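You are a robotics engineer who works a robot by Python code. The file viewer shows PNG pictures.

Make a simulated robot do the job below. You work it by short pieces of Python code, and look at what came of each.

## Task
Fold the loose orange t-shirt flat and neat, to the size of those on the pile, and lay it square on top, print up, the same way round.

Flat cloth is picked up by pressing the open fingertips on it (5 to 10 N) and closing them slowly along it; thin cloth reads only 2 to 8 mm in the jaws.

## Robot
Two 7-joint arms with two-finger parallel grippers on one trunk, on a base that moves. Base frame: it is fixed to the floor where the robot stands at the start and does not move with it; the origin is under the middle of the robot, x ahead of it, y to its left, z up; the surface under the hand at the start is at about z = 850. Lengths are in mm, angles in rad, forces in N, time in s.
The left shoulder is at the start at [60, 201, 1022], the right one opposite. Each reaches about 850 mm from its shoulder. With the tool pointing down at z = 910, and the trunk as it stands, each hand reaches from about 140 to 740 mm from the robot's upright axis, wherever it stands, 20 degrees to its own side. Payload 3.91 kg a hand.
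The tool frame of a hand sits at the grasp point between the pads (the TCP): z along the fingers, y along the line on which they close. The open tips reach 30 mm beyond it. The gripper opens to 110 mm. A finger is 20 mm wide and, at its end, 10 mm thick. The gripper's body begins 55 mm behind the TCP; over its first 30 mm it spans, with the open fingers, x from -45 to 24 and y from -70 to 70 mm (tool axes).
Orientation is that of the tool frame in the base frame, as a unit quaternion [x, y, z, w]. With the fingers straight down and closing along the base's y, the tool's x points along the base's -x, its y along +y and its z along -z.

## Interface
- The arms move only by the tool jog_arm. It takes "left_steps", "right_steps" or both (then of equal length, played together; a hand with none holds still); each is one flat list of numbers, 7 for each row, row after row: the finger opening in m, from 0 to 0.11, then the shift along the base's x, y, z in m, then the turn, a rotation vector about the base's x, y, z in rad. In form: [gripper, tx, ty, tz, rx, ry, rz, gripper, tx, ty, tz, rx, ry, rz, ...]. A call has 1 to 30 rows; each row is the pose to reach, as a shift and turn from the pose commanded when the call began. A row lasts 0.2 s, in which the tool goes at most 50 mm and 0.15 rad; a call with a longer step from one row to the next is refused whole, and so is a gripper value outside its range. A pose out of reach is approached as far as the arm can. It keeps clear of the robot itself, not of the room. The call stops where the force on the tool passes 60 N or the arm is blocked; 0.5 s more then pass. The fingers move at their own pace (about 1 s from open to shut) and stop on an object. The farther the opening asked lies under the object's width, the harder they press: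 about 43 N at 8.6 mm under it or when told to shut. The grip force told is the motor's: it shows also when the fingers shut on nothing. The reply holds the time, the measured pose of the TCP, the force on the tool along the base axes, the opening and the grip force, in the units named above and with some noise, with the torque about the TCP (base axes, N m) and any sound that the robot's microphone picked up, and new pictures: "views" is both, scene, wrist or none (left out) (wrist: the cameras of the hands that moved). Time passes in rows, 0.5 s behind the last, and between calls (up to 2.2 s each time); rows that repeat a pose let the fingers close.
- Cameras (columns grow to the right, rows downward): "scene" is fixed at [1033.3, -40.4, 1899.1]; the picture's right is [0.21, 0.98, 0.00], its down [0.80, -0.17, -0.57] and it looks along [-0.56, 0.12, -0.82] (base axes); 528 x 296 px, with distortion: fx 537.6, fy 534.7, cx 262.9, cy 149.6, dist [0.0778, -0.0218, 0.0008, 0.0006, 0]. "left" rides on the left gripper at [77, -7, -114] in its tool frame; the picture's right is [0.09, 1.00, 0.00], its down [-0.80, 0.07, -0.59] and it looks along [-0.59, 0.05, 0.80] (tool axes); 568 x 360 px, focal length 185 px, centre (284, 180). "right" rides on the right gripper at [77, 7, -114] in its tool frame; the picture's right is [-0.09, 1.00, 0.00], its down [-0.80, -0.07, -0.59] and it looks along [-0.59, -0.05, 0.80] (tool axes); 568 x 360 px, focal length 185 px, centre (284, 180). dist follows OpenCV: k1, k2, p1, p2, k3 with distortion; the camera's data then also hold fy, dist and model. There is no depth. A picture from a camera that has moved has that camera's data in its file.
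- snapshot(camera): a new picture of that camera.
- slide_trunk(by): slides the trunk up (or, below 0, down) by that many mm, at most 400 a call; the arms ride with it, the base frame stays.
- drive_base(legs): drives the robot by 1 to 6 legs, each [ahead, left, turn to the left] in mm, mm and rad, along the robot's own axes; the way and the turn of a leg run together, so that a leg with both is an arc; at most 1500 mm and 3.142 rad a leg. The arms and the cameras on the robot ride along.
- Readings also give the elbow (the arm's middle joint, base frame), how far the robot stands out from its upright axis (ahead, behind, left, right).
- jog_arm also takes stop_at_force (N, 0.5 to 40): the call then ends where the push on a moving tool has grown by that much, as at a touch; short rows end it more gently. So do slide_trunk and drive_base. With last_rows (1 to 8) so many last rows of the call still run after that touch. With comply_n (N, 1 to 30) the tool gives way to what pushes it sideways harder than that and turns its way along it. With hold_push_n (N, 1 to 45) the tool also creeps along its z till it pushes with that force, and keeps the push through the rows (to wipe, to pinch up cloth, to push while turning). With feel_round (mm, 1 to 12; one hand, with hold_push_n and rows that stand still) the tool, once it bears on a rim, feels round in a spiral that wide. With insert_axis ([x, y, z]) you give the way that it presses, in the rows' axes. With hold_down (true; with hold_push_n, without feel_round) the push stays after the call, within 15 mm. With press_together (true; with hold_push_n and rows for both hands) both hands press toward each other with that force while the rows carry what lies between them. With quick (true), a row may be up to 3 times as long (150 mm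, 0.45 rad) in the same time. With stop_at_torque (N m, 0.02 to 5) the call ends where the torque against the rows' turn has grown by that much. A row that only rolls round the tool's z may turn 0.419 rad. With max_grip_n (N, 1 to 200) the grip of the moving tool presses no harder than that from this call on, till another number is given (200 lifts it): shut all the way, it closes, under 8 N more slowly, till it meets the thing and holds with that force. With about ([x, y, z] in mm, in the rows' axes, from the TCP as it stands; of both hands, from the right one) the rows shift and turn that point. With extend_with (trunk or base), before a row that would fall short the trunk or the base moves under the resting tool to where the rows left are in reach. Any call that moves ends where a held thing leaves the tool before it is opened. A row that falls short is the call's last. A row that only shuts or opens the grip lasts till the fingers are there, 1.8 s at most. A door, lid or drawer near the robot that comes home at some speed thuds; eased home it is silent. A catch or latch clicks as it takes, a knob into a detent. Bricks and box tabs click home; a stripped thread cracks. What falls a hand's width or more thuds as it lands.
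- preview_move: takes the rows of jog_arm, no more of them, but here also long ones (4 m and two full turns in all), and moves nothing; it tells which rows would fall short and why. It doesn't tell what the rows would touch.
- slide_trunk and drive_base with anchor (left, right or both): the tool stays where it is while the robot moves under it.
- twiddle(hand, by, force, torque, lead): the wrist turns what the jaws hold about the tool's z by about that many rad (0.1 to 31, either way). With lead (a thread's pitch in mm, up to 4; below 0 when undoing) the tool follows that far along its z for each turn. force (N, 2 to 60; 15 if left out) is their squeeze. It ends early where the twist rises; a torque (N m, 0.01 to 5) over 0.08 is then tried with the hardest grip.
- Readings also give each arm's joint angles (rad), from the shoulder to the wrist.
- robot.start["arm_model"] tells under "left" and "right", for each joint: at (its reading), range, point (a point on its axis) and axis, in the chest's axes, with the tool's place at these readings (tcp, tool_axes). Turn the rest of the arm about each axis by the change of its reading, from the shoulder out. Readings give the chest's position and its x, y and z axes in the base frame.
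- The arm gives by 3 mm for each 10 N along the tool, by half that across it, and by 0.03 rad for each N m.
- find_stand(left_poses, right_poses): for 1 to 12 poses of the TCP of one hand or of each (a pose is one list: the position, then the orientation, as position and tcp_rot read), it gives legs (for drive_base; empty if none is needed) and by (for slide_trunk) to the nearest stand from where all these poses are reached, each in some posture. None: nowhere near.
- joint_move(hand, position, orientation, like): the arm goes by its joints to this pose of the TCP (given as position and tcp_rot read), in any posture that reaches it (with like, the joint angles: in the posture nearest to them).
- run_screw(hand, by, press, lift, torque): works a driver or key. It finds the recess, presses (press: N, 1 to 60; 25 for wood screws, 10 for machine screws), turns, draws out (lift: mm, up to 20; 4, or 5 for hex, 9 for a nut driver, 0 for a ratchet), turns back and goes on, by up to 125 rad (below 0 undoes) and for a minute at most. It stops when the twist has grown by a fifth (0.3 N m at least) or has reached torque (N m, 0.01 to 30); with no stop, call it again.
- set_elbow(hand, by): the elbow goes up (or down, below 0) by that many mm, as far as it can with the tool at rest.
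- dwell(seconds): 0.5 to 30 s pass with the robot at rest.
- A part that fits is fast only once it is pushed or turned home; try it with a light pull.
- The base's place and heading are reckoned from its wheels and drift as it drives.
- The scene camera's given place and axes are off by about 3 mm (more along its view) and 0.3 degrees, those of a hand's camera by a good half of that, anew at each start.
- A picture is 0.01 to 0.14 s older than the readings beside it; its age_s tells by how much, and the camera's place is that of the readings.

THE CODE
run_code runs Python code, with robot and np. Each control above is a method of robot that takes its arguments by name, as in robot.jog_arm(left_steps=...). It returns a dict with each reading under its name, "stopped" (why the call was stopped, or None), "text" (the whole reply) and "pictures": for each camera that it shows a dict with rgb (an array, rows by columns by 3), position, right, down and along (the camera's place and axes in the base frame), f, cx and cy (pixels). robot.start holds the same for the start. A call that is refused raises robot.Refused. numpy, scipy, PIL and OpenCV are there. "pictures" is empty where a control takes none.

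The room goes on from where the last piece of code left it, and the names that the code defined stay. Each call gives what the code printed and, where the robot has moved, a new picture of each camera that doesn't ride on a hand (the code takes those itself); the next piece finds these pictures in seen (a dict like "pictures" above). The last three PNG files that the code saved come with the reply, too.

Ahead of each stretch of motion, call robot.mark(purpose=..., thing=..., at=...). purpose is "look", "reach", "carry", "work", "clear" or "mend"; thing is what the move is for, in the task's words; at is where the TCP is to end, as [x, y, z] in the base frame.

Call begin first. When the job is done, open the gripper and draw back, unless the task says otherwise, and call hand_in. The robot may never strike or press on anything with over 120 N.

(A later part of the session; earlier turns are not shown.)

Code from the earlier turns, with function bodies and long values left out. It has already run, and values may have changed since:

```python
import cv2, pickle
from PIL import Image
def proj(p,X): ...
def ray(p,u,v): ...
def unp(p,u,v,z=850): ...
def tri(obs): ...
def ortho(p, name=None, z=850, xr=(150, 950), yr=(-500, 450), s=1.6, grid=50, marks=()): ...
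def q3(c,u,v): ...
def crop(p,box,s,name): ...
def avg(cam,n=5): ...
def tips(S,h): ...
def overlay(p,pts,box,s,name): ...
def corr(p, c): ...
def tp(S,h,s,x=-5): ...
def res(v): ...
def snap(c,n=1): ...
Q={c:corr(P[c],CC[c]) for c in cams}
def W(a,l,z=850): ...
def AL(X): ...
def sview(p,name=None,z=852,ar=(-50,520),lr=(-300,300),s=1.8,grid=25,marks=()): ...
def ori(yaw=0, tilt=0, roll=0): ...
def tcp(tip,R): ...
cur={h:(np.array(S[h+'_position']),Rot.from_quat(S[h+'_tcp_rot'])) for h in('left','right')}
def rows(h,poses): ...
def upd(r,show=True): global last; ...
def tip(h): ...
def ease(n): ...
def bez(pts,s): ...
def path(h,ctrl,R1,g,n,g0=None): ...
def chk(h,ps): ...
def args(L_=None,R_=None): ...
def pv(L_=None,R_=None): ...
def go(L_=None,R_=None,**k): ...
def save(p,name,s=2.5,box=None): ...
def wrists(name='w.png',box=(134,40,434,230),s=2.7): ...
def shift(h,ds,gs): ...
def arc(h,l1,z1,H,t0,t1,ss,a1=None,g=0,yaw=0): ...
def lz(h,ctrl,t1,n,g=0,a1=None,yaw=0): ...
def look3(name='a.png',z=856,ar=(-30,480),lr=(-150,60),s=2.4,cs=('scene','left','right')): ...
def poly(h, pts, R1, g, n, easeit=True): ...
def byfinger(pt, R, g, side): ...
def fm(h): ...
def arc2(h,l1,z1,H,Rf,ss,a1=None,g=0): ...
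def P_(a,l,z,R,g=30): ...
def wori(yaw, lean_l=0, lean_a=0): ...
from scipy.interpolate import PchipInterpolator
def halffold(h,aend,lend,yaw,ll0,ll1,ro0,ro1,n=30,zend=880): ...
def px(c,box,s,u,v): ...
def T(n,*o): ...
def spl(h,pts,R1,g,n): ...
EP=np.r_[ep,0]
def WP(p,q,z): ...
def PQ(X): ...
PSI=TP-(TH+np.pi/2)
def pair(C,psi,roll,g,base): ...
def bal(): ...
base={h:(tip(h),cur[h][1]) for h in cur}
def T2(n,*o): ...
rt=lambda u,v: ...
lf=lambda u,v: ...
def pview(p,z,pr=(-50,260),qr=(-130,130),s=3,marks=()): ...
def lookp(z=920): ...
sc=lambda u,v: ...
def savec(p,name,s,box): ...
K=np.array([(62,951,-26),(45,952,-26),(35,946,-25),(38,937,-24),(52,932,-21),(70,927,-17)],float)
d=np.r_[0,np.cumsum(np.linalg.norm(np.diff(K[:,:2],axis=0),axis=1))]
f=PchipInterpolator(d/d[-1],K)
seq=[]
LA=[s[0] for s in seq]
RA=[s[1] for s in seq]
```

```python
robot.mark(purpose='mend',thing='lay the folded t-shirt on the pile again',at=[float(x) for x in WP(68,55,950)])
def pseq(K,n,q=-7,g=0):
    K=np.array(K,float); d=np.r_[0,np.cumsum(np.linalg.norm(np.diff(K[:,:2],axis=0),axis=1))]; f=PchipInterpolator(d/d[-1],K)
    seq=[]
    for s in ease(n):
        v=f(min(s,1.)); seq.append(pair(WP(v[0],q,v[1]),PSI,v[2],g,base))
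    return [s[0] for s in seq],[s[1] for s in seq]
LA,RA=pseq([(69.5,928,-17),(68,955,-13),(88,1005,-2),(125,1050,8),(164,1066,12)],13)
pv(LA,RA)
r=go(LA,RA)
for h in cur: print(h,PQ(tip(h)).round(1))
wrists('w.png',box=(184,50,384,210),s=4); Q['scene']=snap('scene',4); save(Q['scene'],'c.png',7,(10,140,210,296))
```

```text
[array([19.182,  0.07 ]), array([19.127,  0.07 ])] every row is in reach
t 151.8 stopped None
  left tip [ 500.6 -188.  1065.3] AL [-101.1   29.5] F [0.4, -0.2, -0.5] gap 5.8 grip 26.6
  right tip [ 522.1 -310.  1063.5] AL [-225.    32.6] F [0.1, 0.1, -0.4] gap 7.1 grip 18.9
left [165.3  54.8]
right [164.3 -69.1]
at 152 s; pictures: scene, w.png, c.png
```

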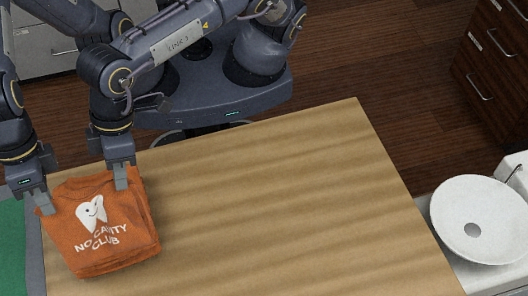

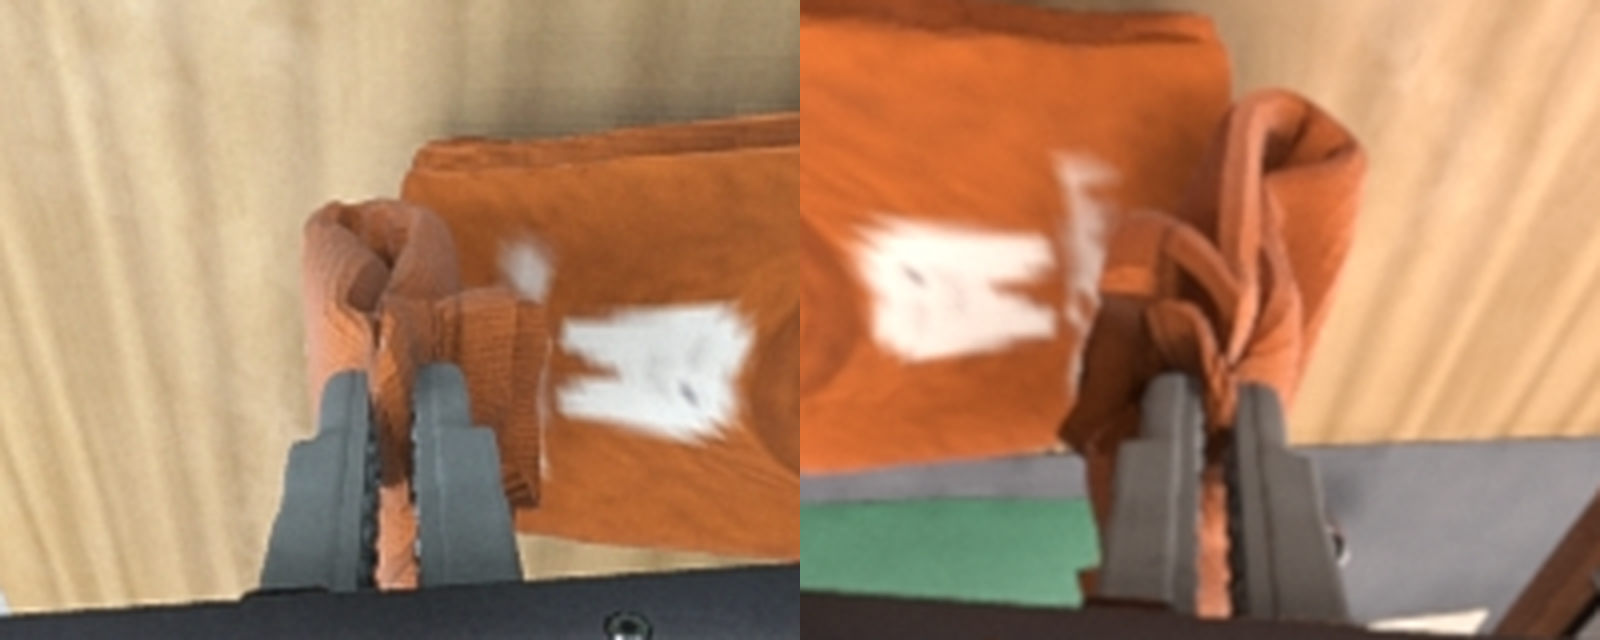

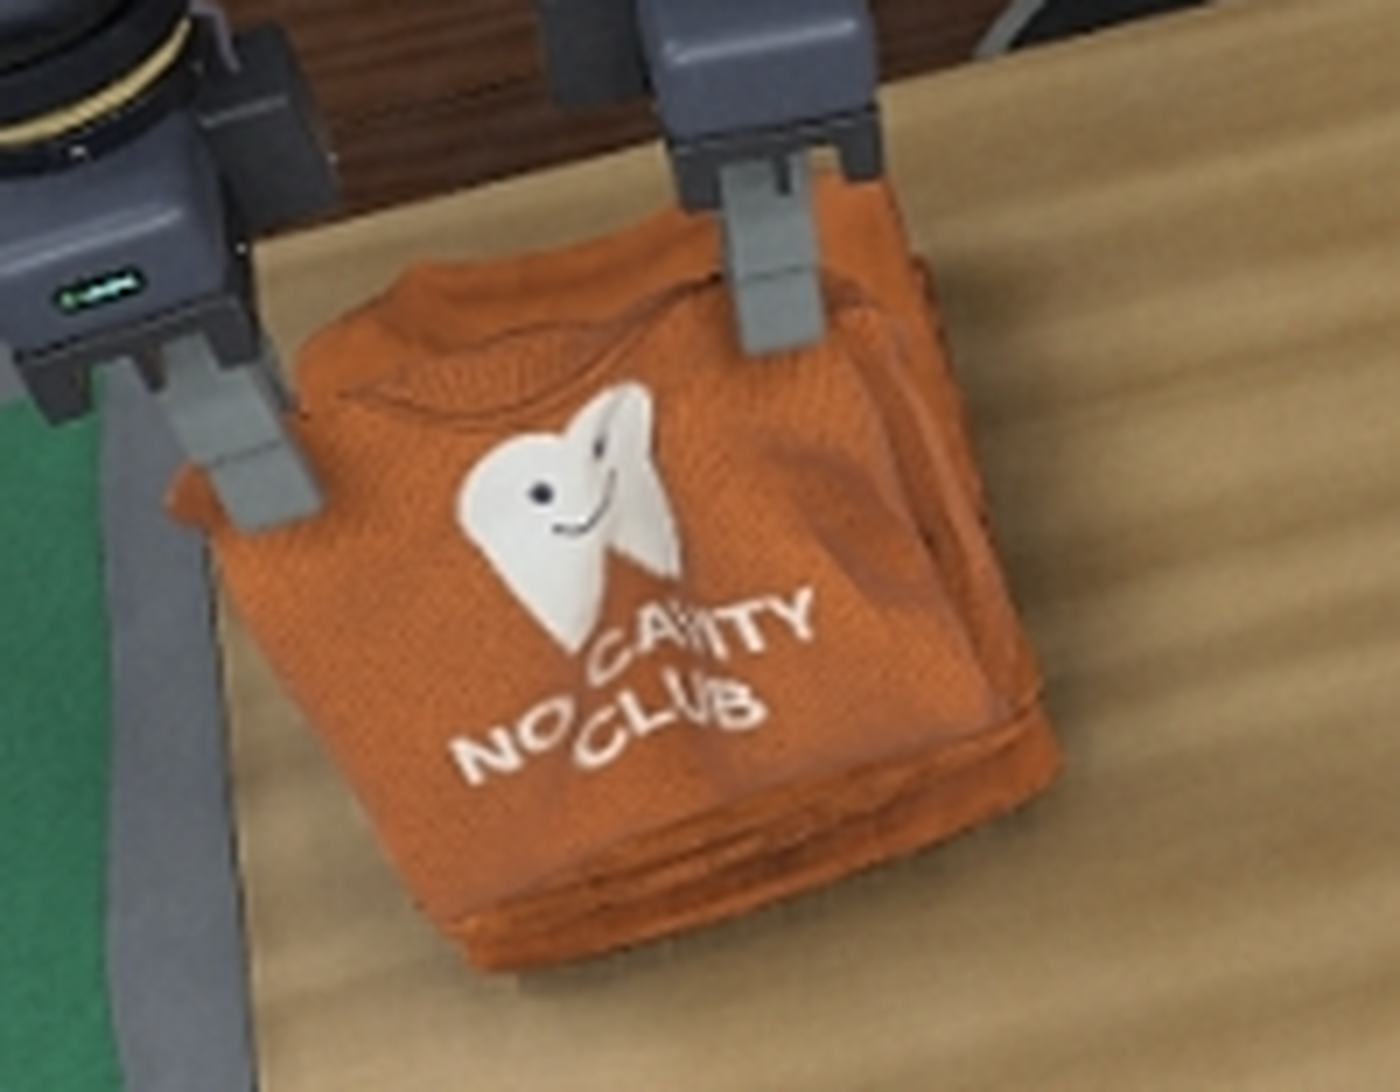

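```python
rt=lambda u,v:px('right',(184,50),4,u,v); lf=lambda u,v:px('left',(184,50),4,u-800,v)
T2('left corner',sc(1000,722),lf(1345,140))
T2('right corner',sc(437,925),rt(335,204))
LA,RA=pseq([(165,1064,12),(160,1050,11),(128,1024,5),(100,994,-5),(79,965,-16),(70,946,-21),(71,931,-22)],18)
pv(LA,RA)
```

```text
left corner [236.1  74.8] 956.2 0.1
right corner [222.2 -80.4] 929.5 0.7
[array([12.246,  0.07 ]), array([12.203,  0.07 ])] every row is in reach
at 152 s; pictures: scene
```

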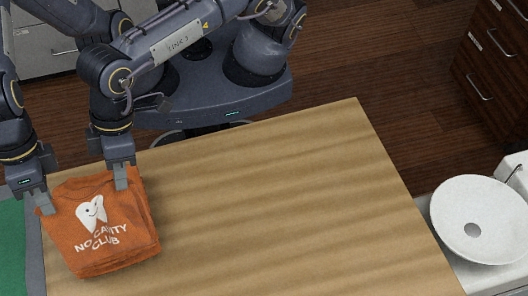

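```python
LA,RA=pseq([(165,1064,12),(156,1049,11),(126,1023,5),(99,993,-5),(79,965,-16),(69.5,946,-21),(71,930,-22)],18,q=-6.5)
robot.mark(purpose='carry',thing='folded t-shirt onto the pile',at=[float(x) for x in LA[-1][1]])
r=go(LA,RA)
for h in cur: print(h,PQ(tip(h)).round(1))
wrists('w.png',box=(104,40,464,220),s=2.2); Q['scene']=snap('scene',4); save(Q['scene'],'c.png',7,(10,140,210,296))
```

```text
t 156.5 stopped None
  left tip [ 408.  -204.6  932.3] AL [-103.8  -64.5] F [-0.4, -1.6, 5.0] gap 5.4 grip 26.1
  right tip [ 429.1 -326.2  929.6] AL [-227.2  -61.8] F [-0.4, 0.5, 2.3] gap 7.1 grip 19.4
left [71.3 55.3]
right [ 69.9 -68.1]
at 156 s; pictures: scene, w.png, c.png
```

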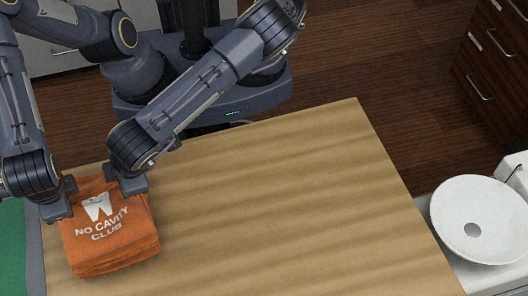

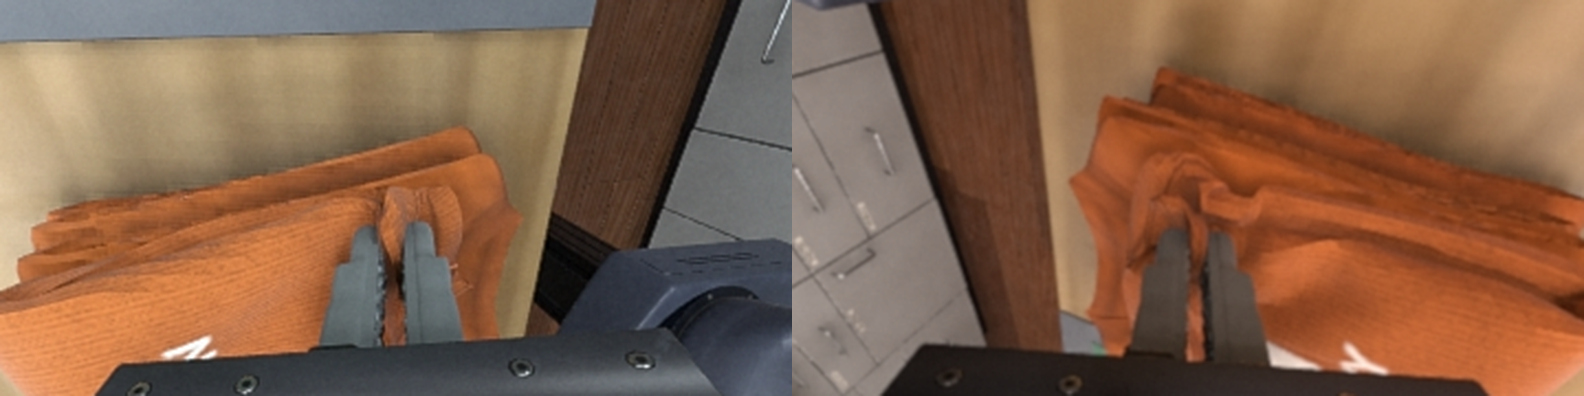

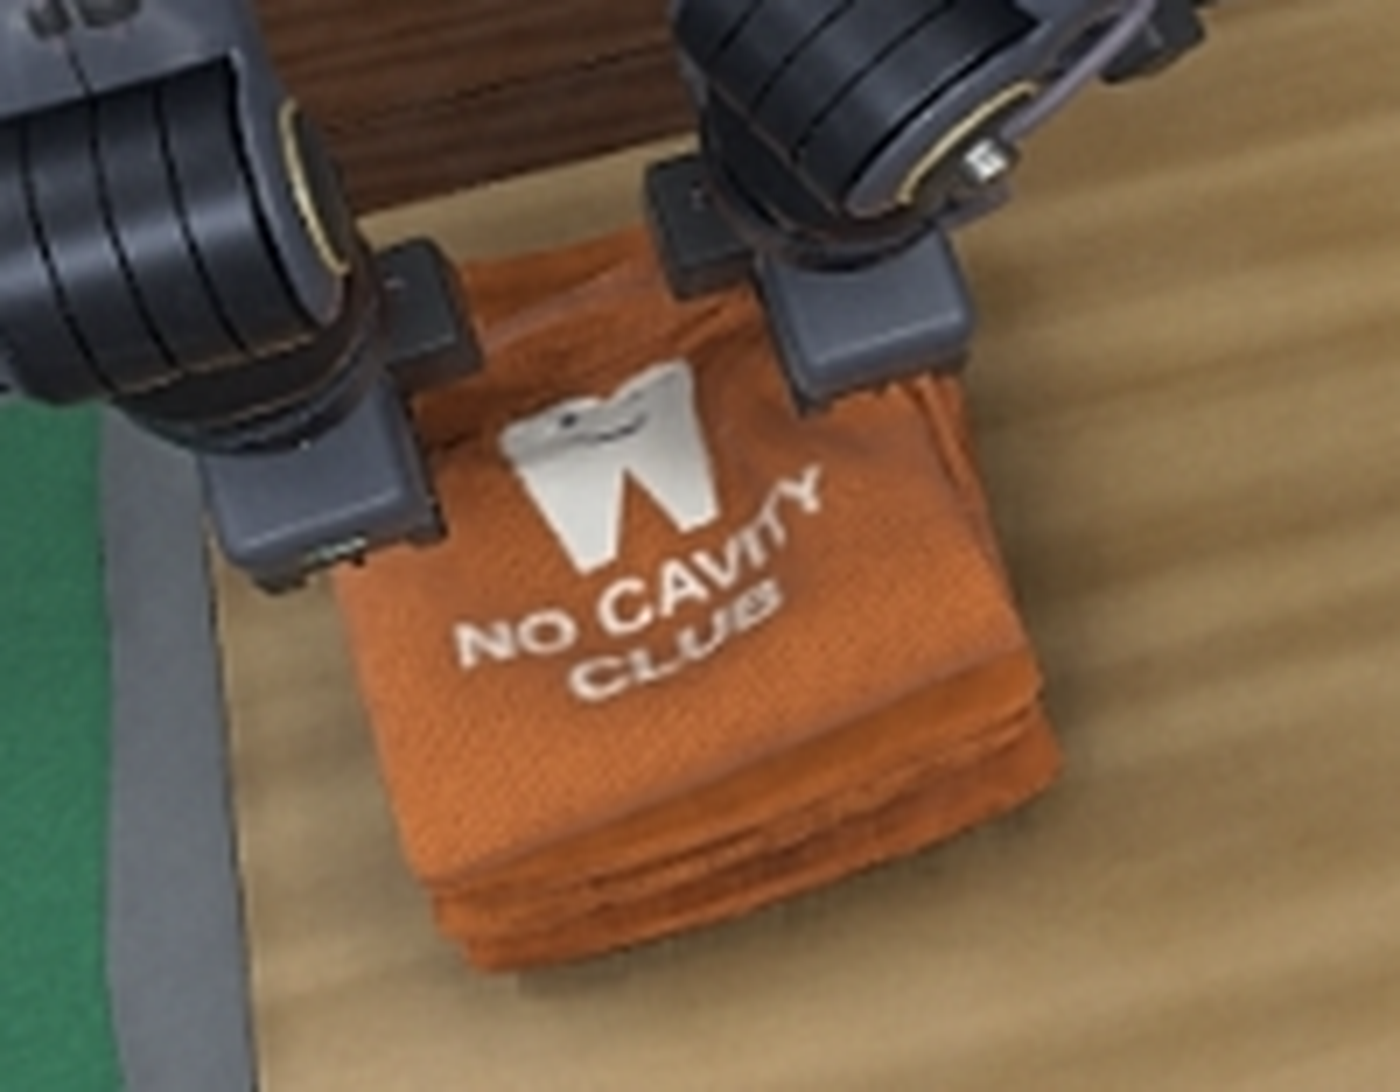

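```python
Q['right']=snap('right',8);Q['left']=snap('left',8)
savec(Q['right'],'a.png',13,(245,100,350,190)); savec(Q['left'],'b.png',13,(220,85,330,185))
```

```text
at 156 s; pictures: a.png, b.png
```

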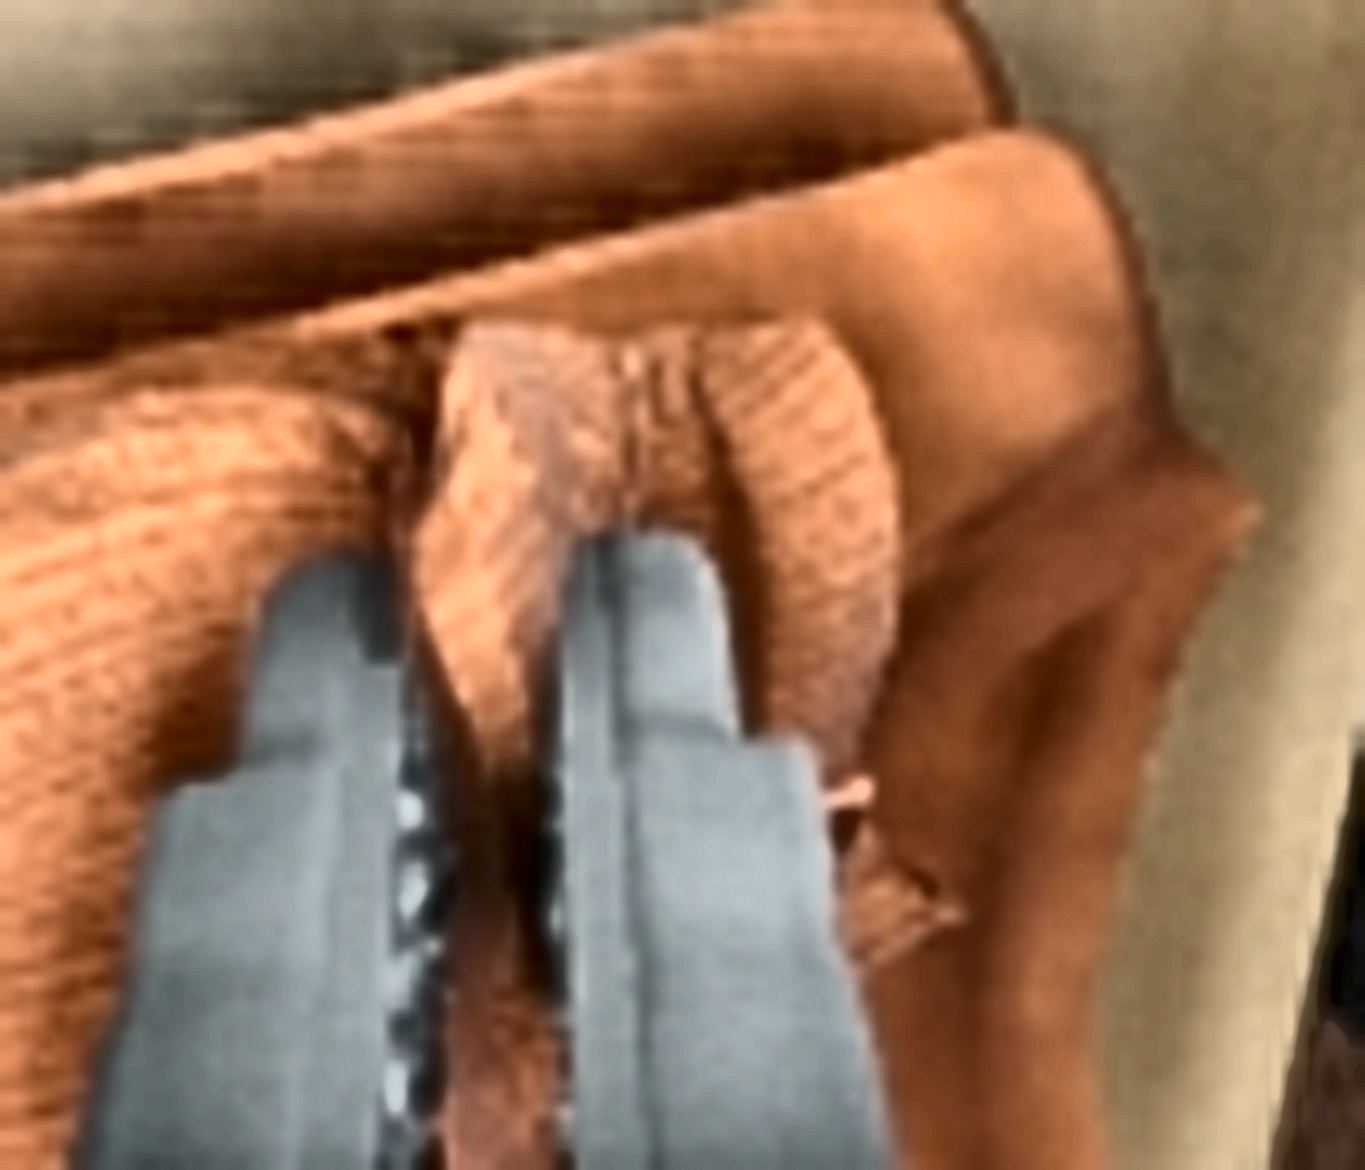

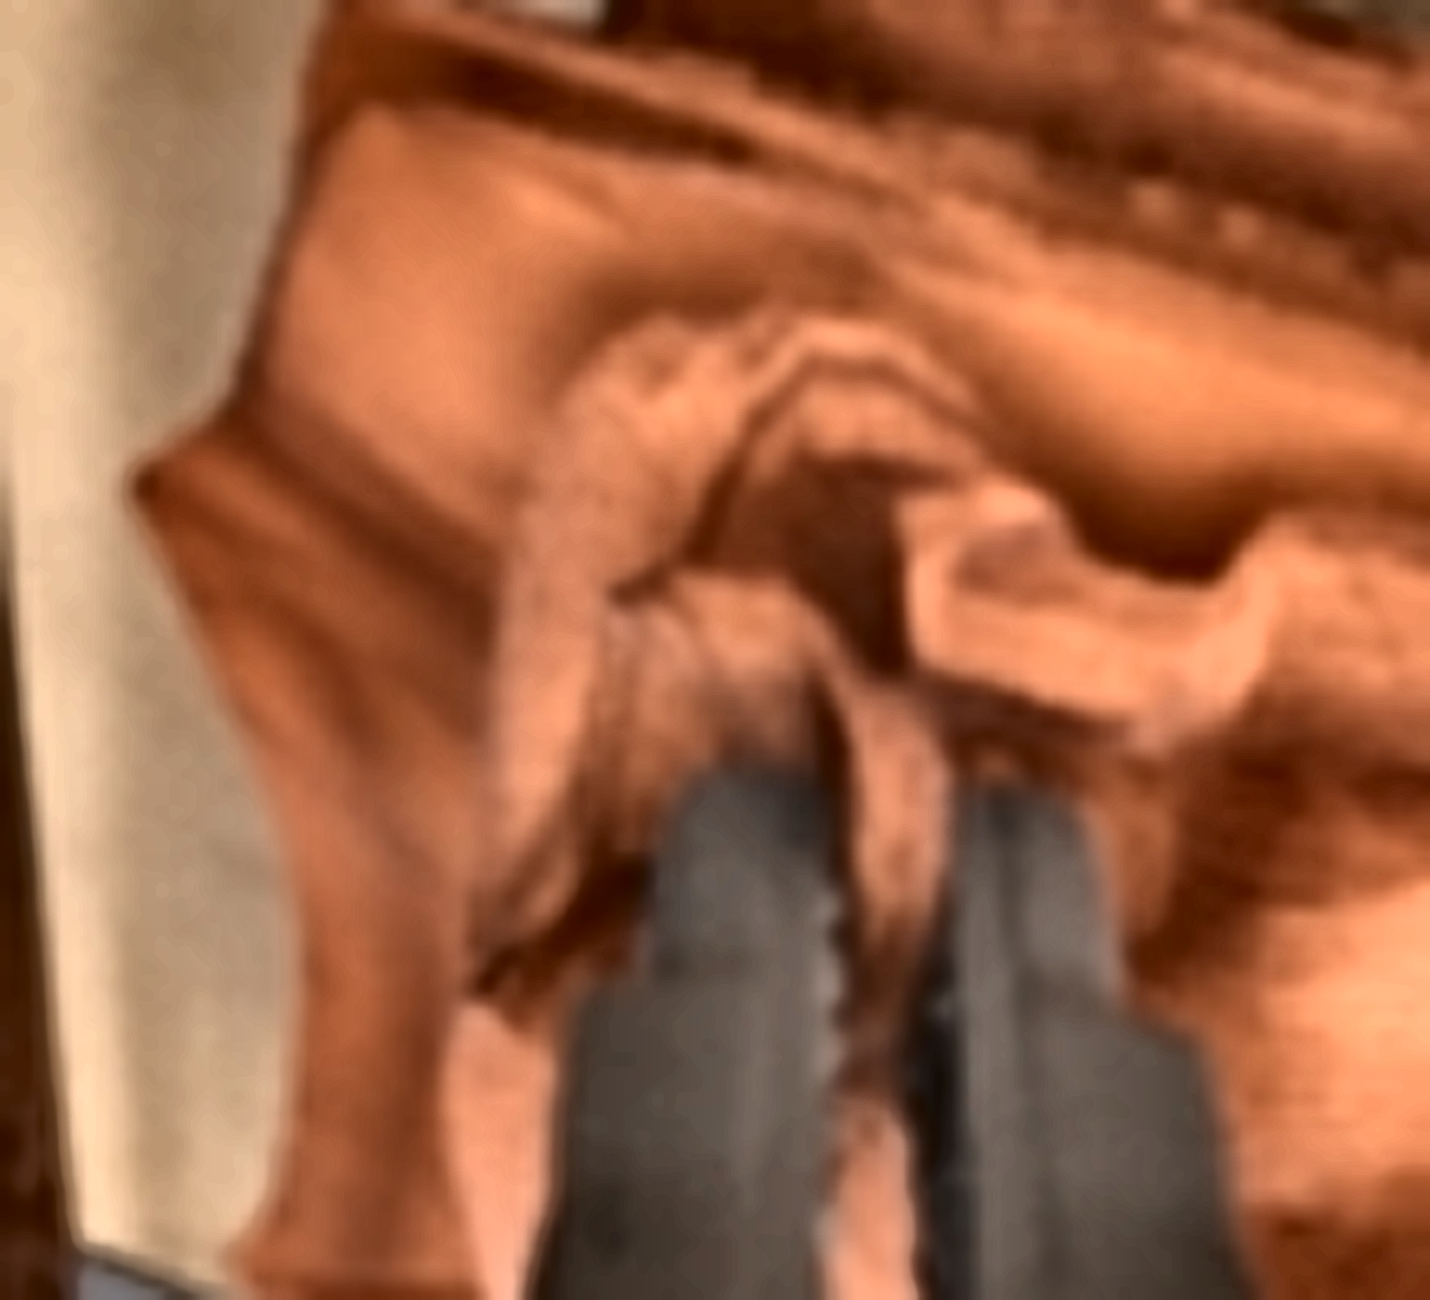

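```python
robot.mark(purpose='mend',thing='turn the hem edge of the t-shirt outward',at=[float(x) for x in WP(70,55,985)])
LA,RA=pseq([(70.6,931,-22),(84,931.5,-20),(85,942,-19),(77,955,-17),(70,960,-15)],10,q=-6.5)
pv(LA,RA)
r=go(LA,RA)
for h in cur: print(h,PQ(tip(h)).round(1))
wrists('w.png',box=(184,70,384,210),s=4); Q['scene']=snap('scene',4); save(Q['scene'],'c.png',7,(10,140,210,296))
```

```text
[array([8.186, 0.016]), array([8.161, 0.016])] every row is in reach
t 159.0 stopped None
  left tip [ 407.9 -203.7  958.9] AL [-103.   -64.5] F [0.0, -0.6, 0.1] gap 5.1 grip 43.3
  right tip [ 428.7 -326.6  959.1] AL [-227.5  -62.2] F [0.0, 0.1, -0.5] gap 7.1 grip 19.2
left [71.4 56.2]
right [ 69.4 -68.4]
at 159 s; pictures: scene, w.png, c.png
```

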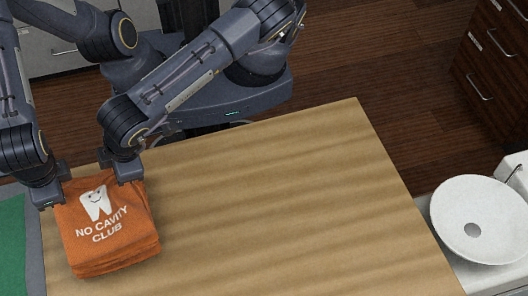

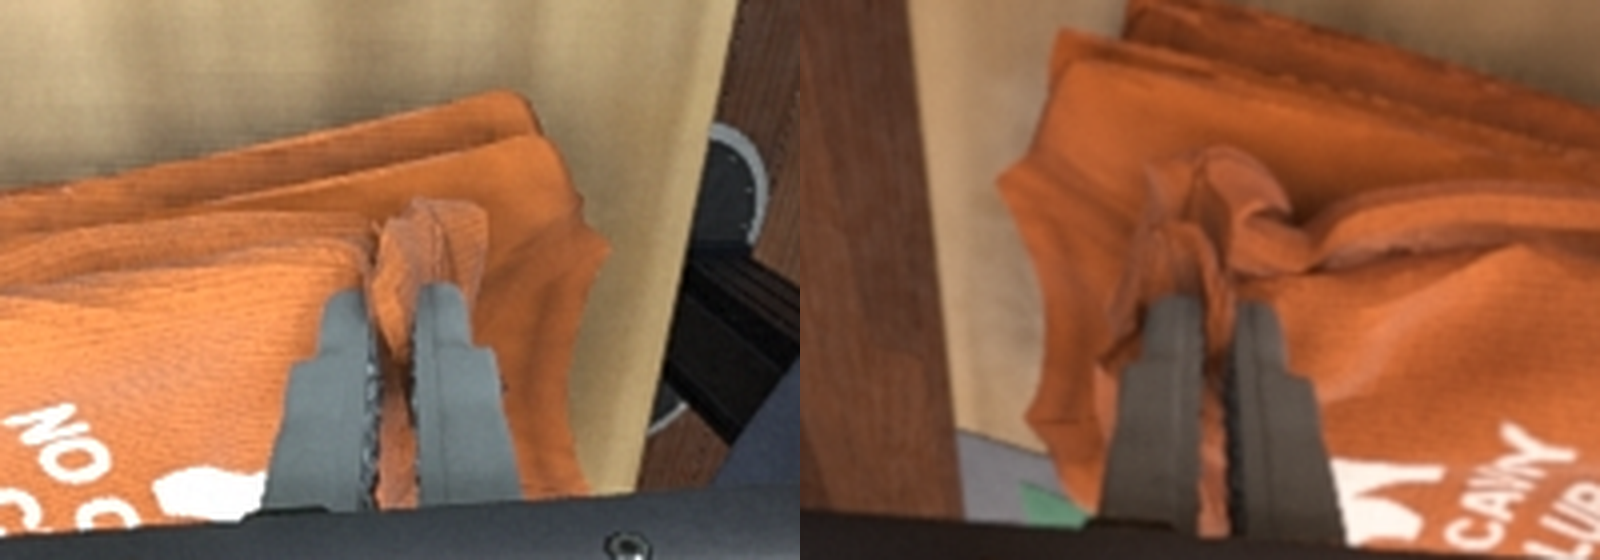

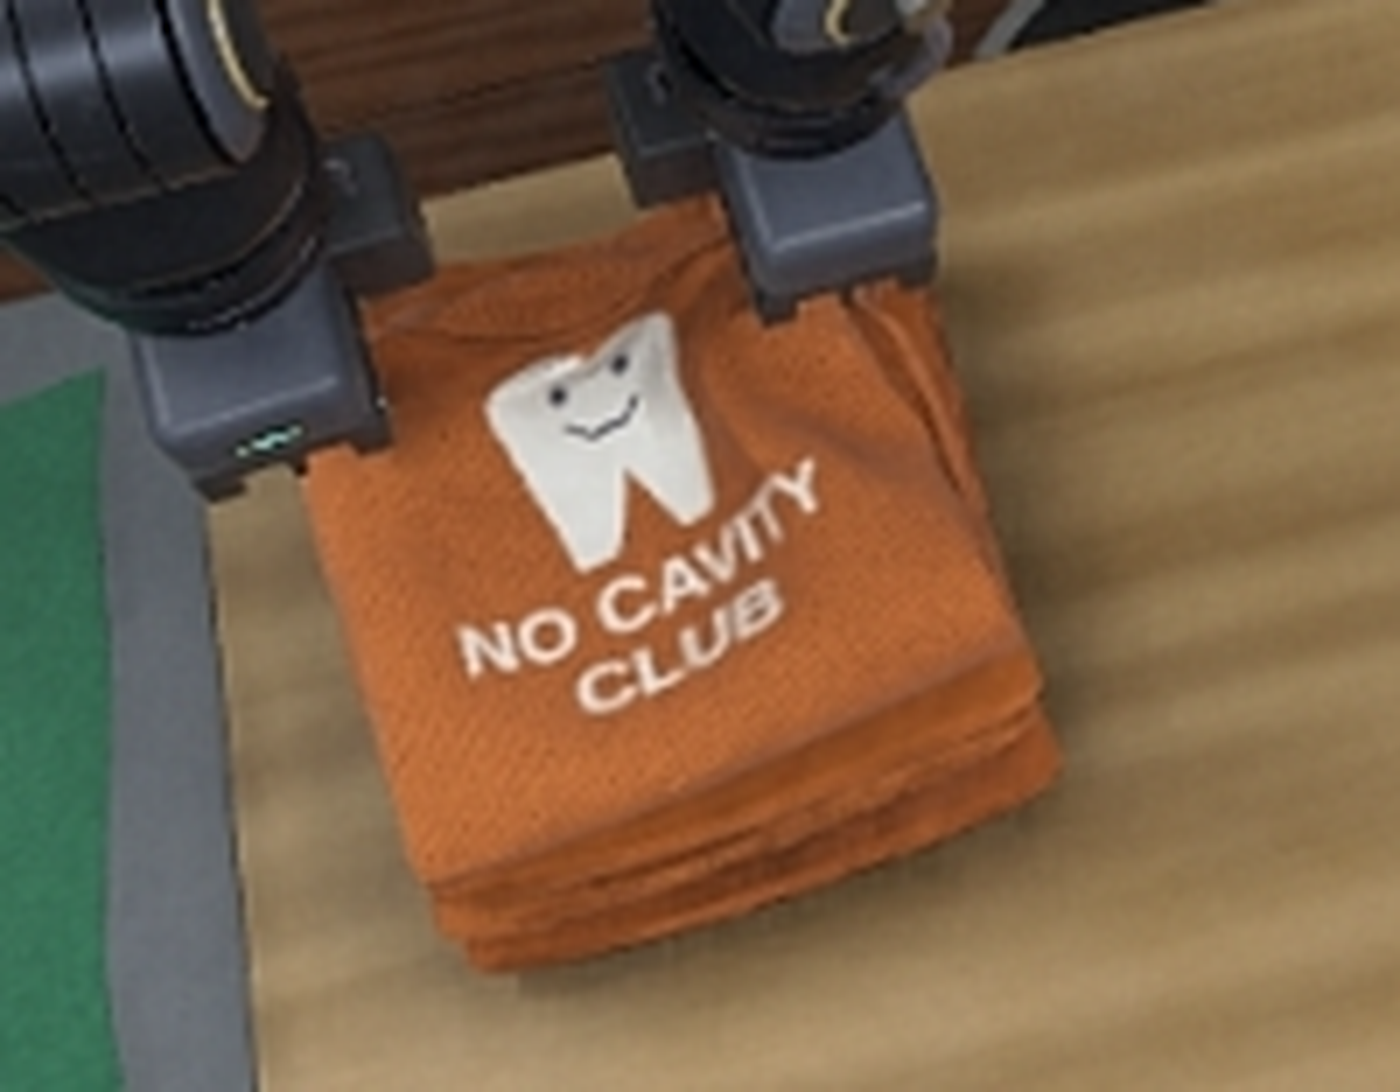

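```python
robot.mark(purpose='mend',thing='let the open end of the t-shirt fall straight over the edge of the pile',at=[float(x) for x in WP(-10,55,960)])
LA,RA=pseq([(70.4,959,-15),(55,966,-14),(15,965,-12),(-8,952,-10),(-12,932,-10)],12,q=-6.5)
pv(LA,RA)
r=go(LA,RA)
for h in cur: print(h,PQ(tip(h)).round(1))
wrists('w.png',box=(184,70,384,210),s=4); Q['scene']=snap('scene',4); save(Q['scene'],'c.png',7,(10,140,210,296))
```

```text
[array([13.361,  0.019]), array([13.356,  0.019])] every row is in reach
t 161.8 stopped None
  left tip [ 326.6 -220.   934.1] AL [-106.9 -147.4] F [0.0, -0.8, 1.9] gap 5.1 grip 42.8
  right tip [ 347.6 -341.7  930.5] AL [-230.4 -144.7] F [-0.3, 0.1, 1.0] gap 7.1 grip 18.6
left [-11.6  55. ]
right [-13.1 -68.4]
at 162 s; pictures: scene, w.png, c.png
```

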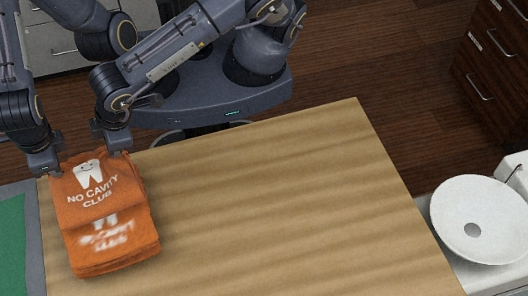

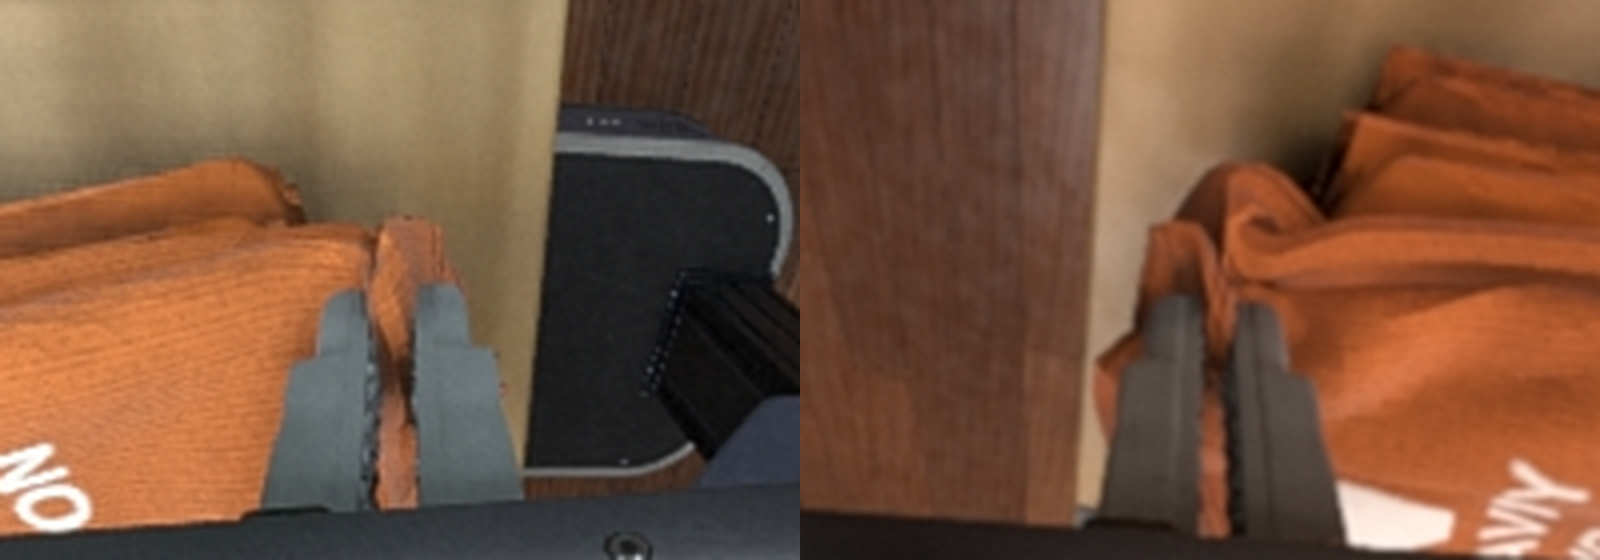

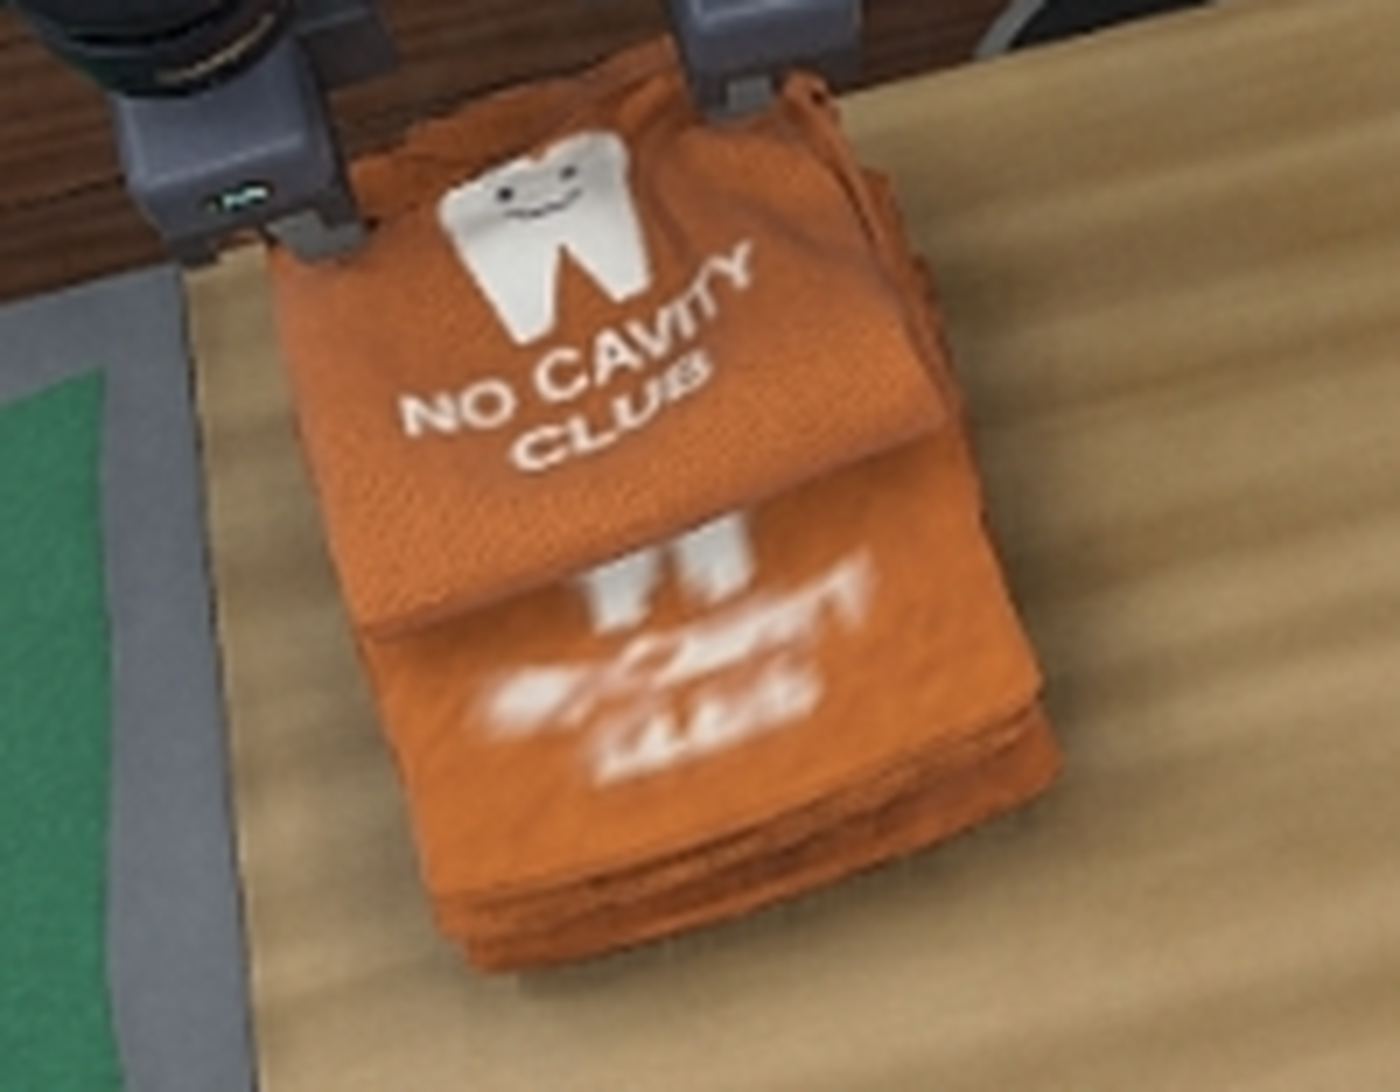

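```python
LA,RA=pseq([(-12,932,-10),(-18,950,-12),(-33,952,-14),(-35,930,-14)],8,q=-6.5)
pv(LA,RA)
r=go(LA,RA)
for h in cur: print(h,PQ(tip(h)).round(1))
wrists('w.png',box=(184,70,384,210),s=4); Q['scene']=snap('scene',4); save(Q['scene'],'c.png',7,(10,120,210,276))
```

```text
[array([9.77 , 0.027]), array([9.816, 0.027])] every row is in reach
t 163.8 stopped None
  left tip [ 303.9 -223.8  930.4] AL [-107.3 -170.4] F [0.1, -0.4, 0.0] gap 5.1 grip 42.5
  right tip [ 324.8 -345.7  929.2] AL [-230.9 -167.8] F [-0.5, 0.0, 0.2] gap 7.1 grip 18.7
left [-34.6  55.4]
right [-36.3 -68.2]
at 168 s; pictures: scene, w.png, c.png
```

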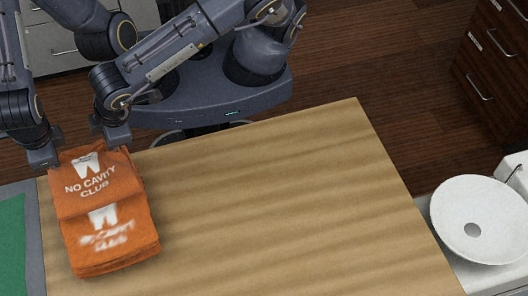

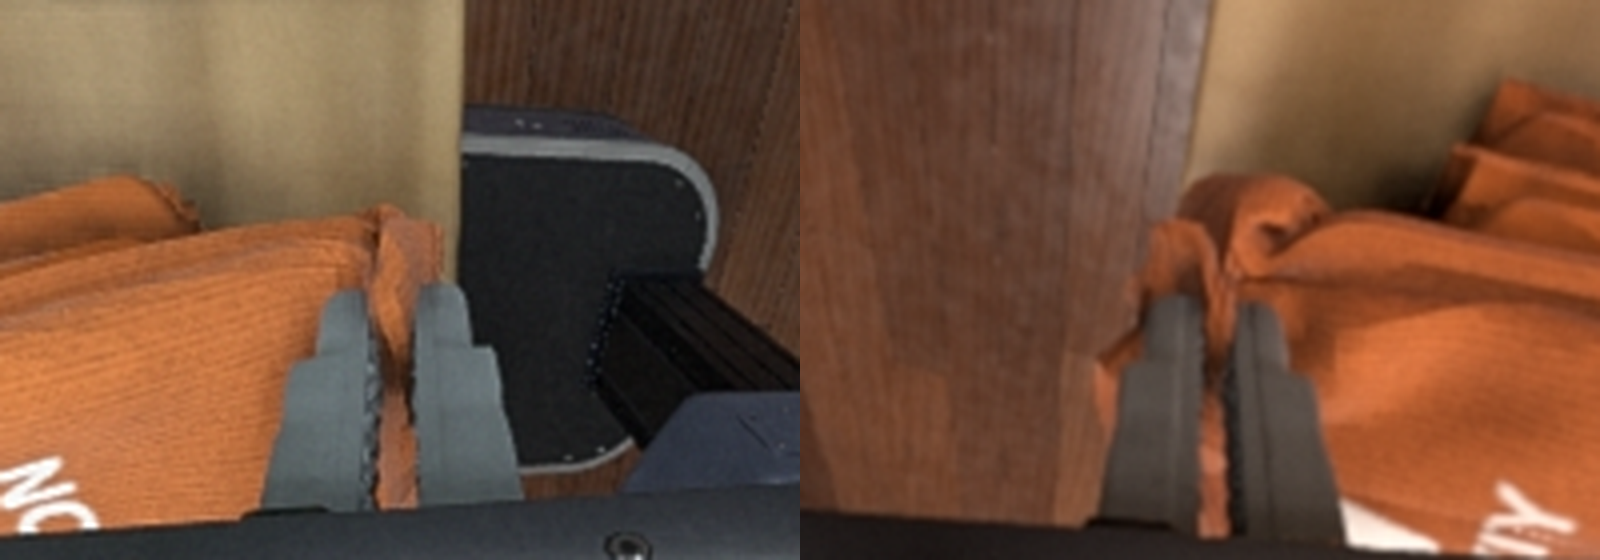

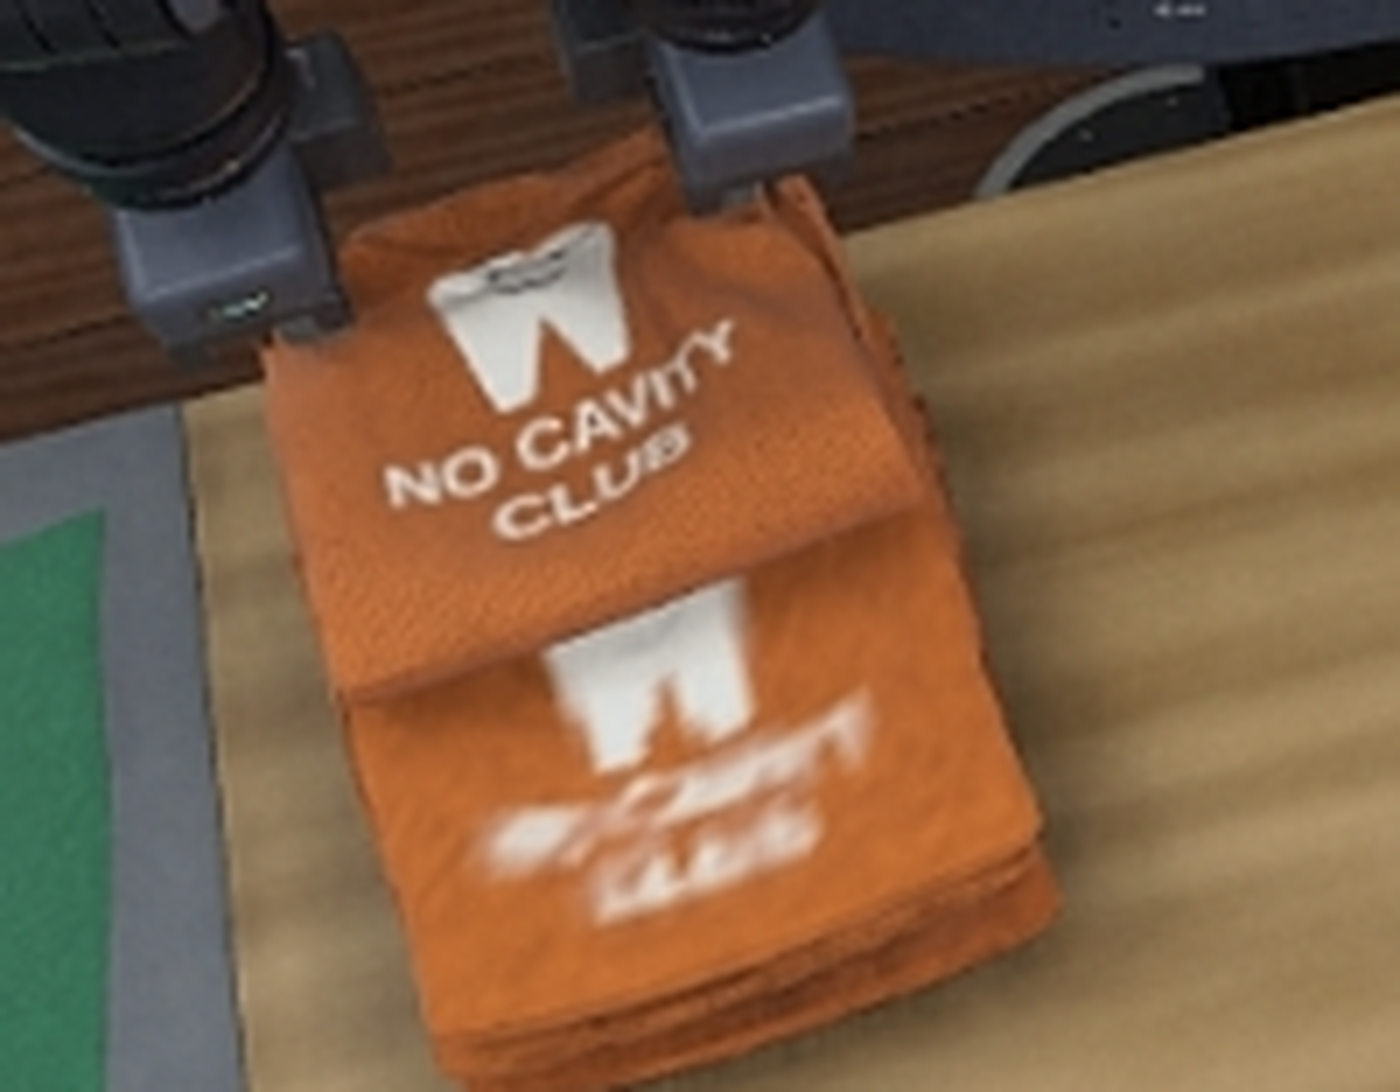

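```python
LA,RA=pseq([(-35.5,930,-14),(-25,929,-10),(-12,928,-4)],6,q=-6.5)
r=go(LA,RA)
wrists('w0.png',box=(184,70,384,210),s=4)
robot.mark(purpose='clear',thing='open end of the t-shirt',at=[float(x) for x in WP(-32,55,962)])
gs=[16,26,36,46,50,50]; dd=[0,4,9,14,19,21]
r=go(shift('left',[-d*EP for d in dd],gs),shift('right',[-d*EP for d in dd],gs))
for h in cur: print(h,PQ(tip(h)).round(1))
wrists('w.png',box=(144,50,424,220),s=2.8); Q['scene']=snap('scene',4); save(Q['scene'],'c.png',7,(10,120,210,276))
```

```text
t 172.8 stopped None
  left tip [ 326.8 -219.5  929.2] AL [-106.5 -147.1] F [-0.2, -0.6, -0.1] gap 5.1 grip 42.7
  right tip [ 348.5 -341.8  927.1] AL [-230.6 -143.8] F [-0.8, 0.0, 0.3] gap 7.1 grip 18.9
t 174.9 stopped None
  left tip [ 306.4 -223.   929.3] AL [-106.9 -167.8] F [0.2, -0.3, 0.2] gap 50.0 grip 0.1
  right tip [ 327.6 -345.6  927.1] AL [-231.3 -165. ] F [0.3, -0.2, 0.0] gap 50.3 grip 0.0
left [-32.   55.8]
right [-33.4 -68.7]
at 175 s; pictures: scene, w0.png, w.png, c.png
```

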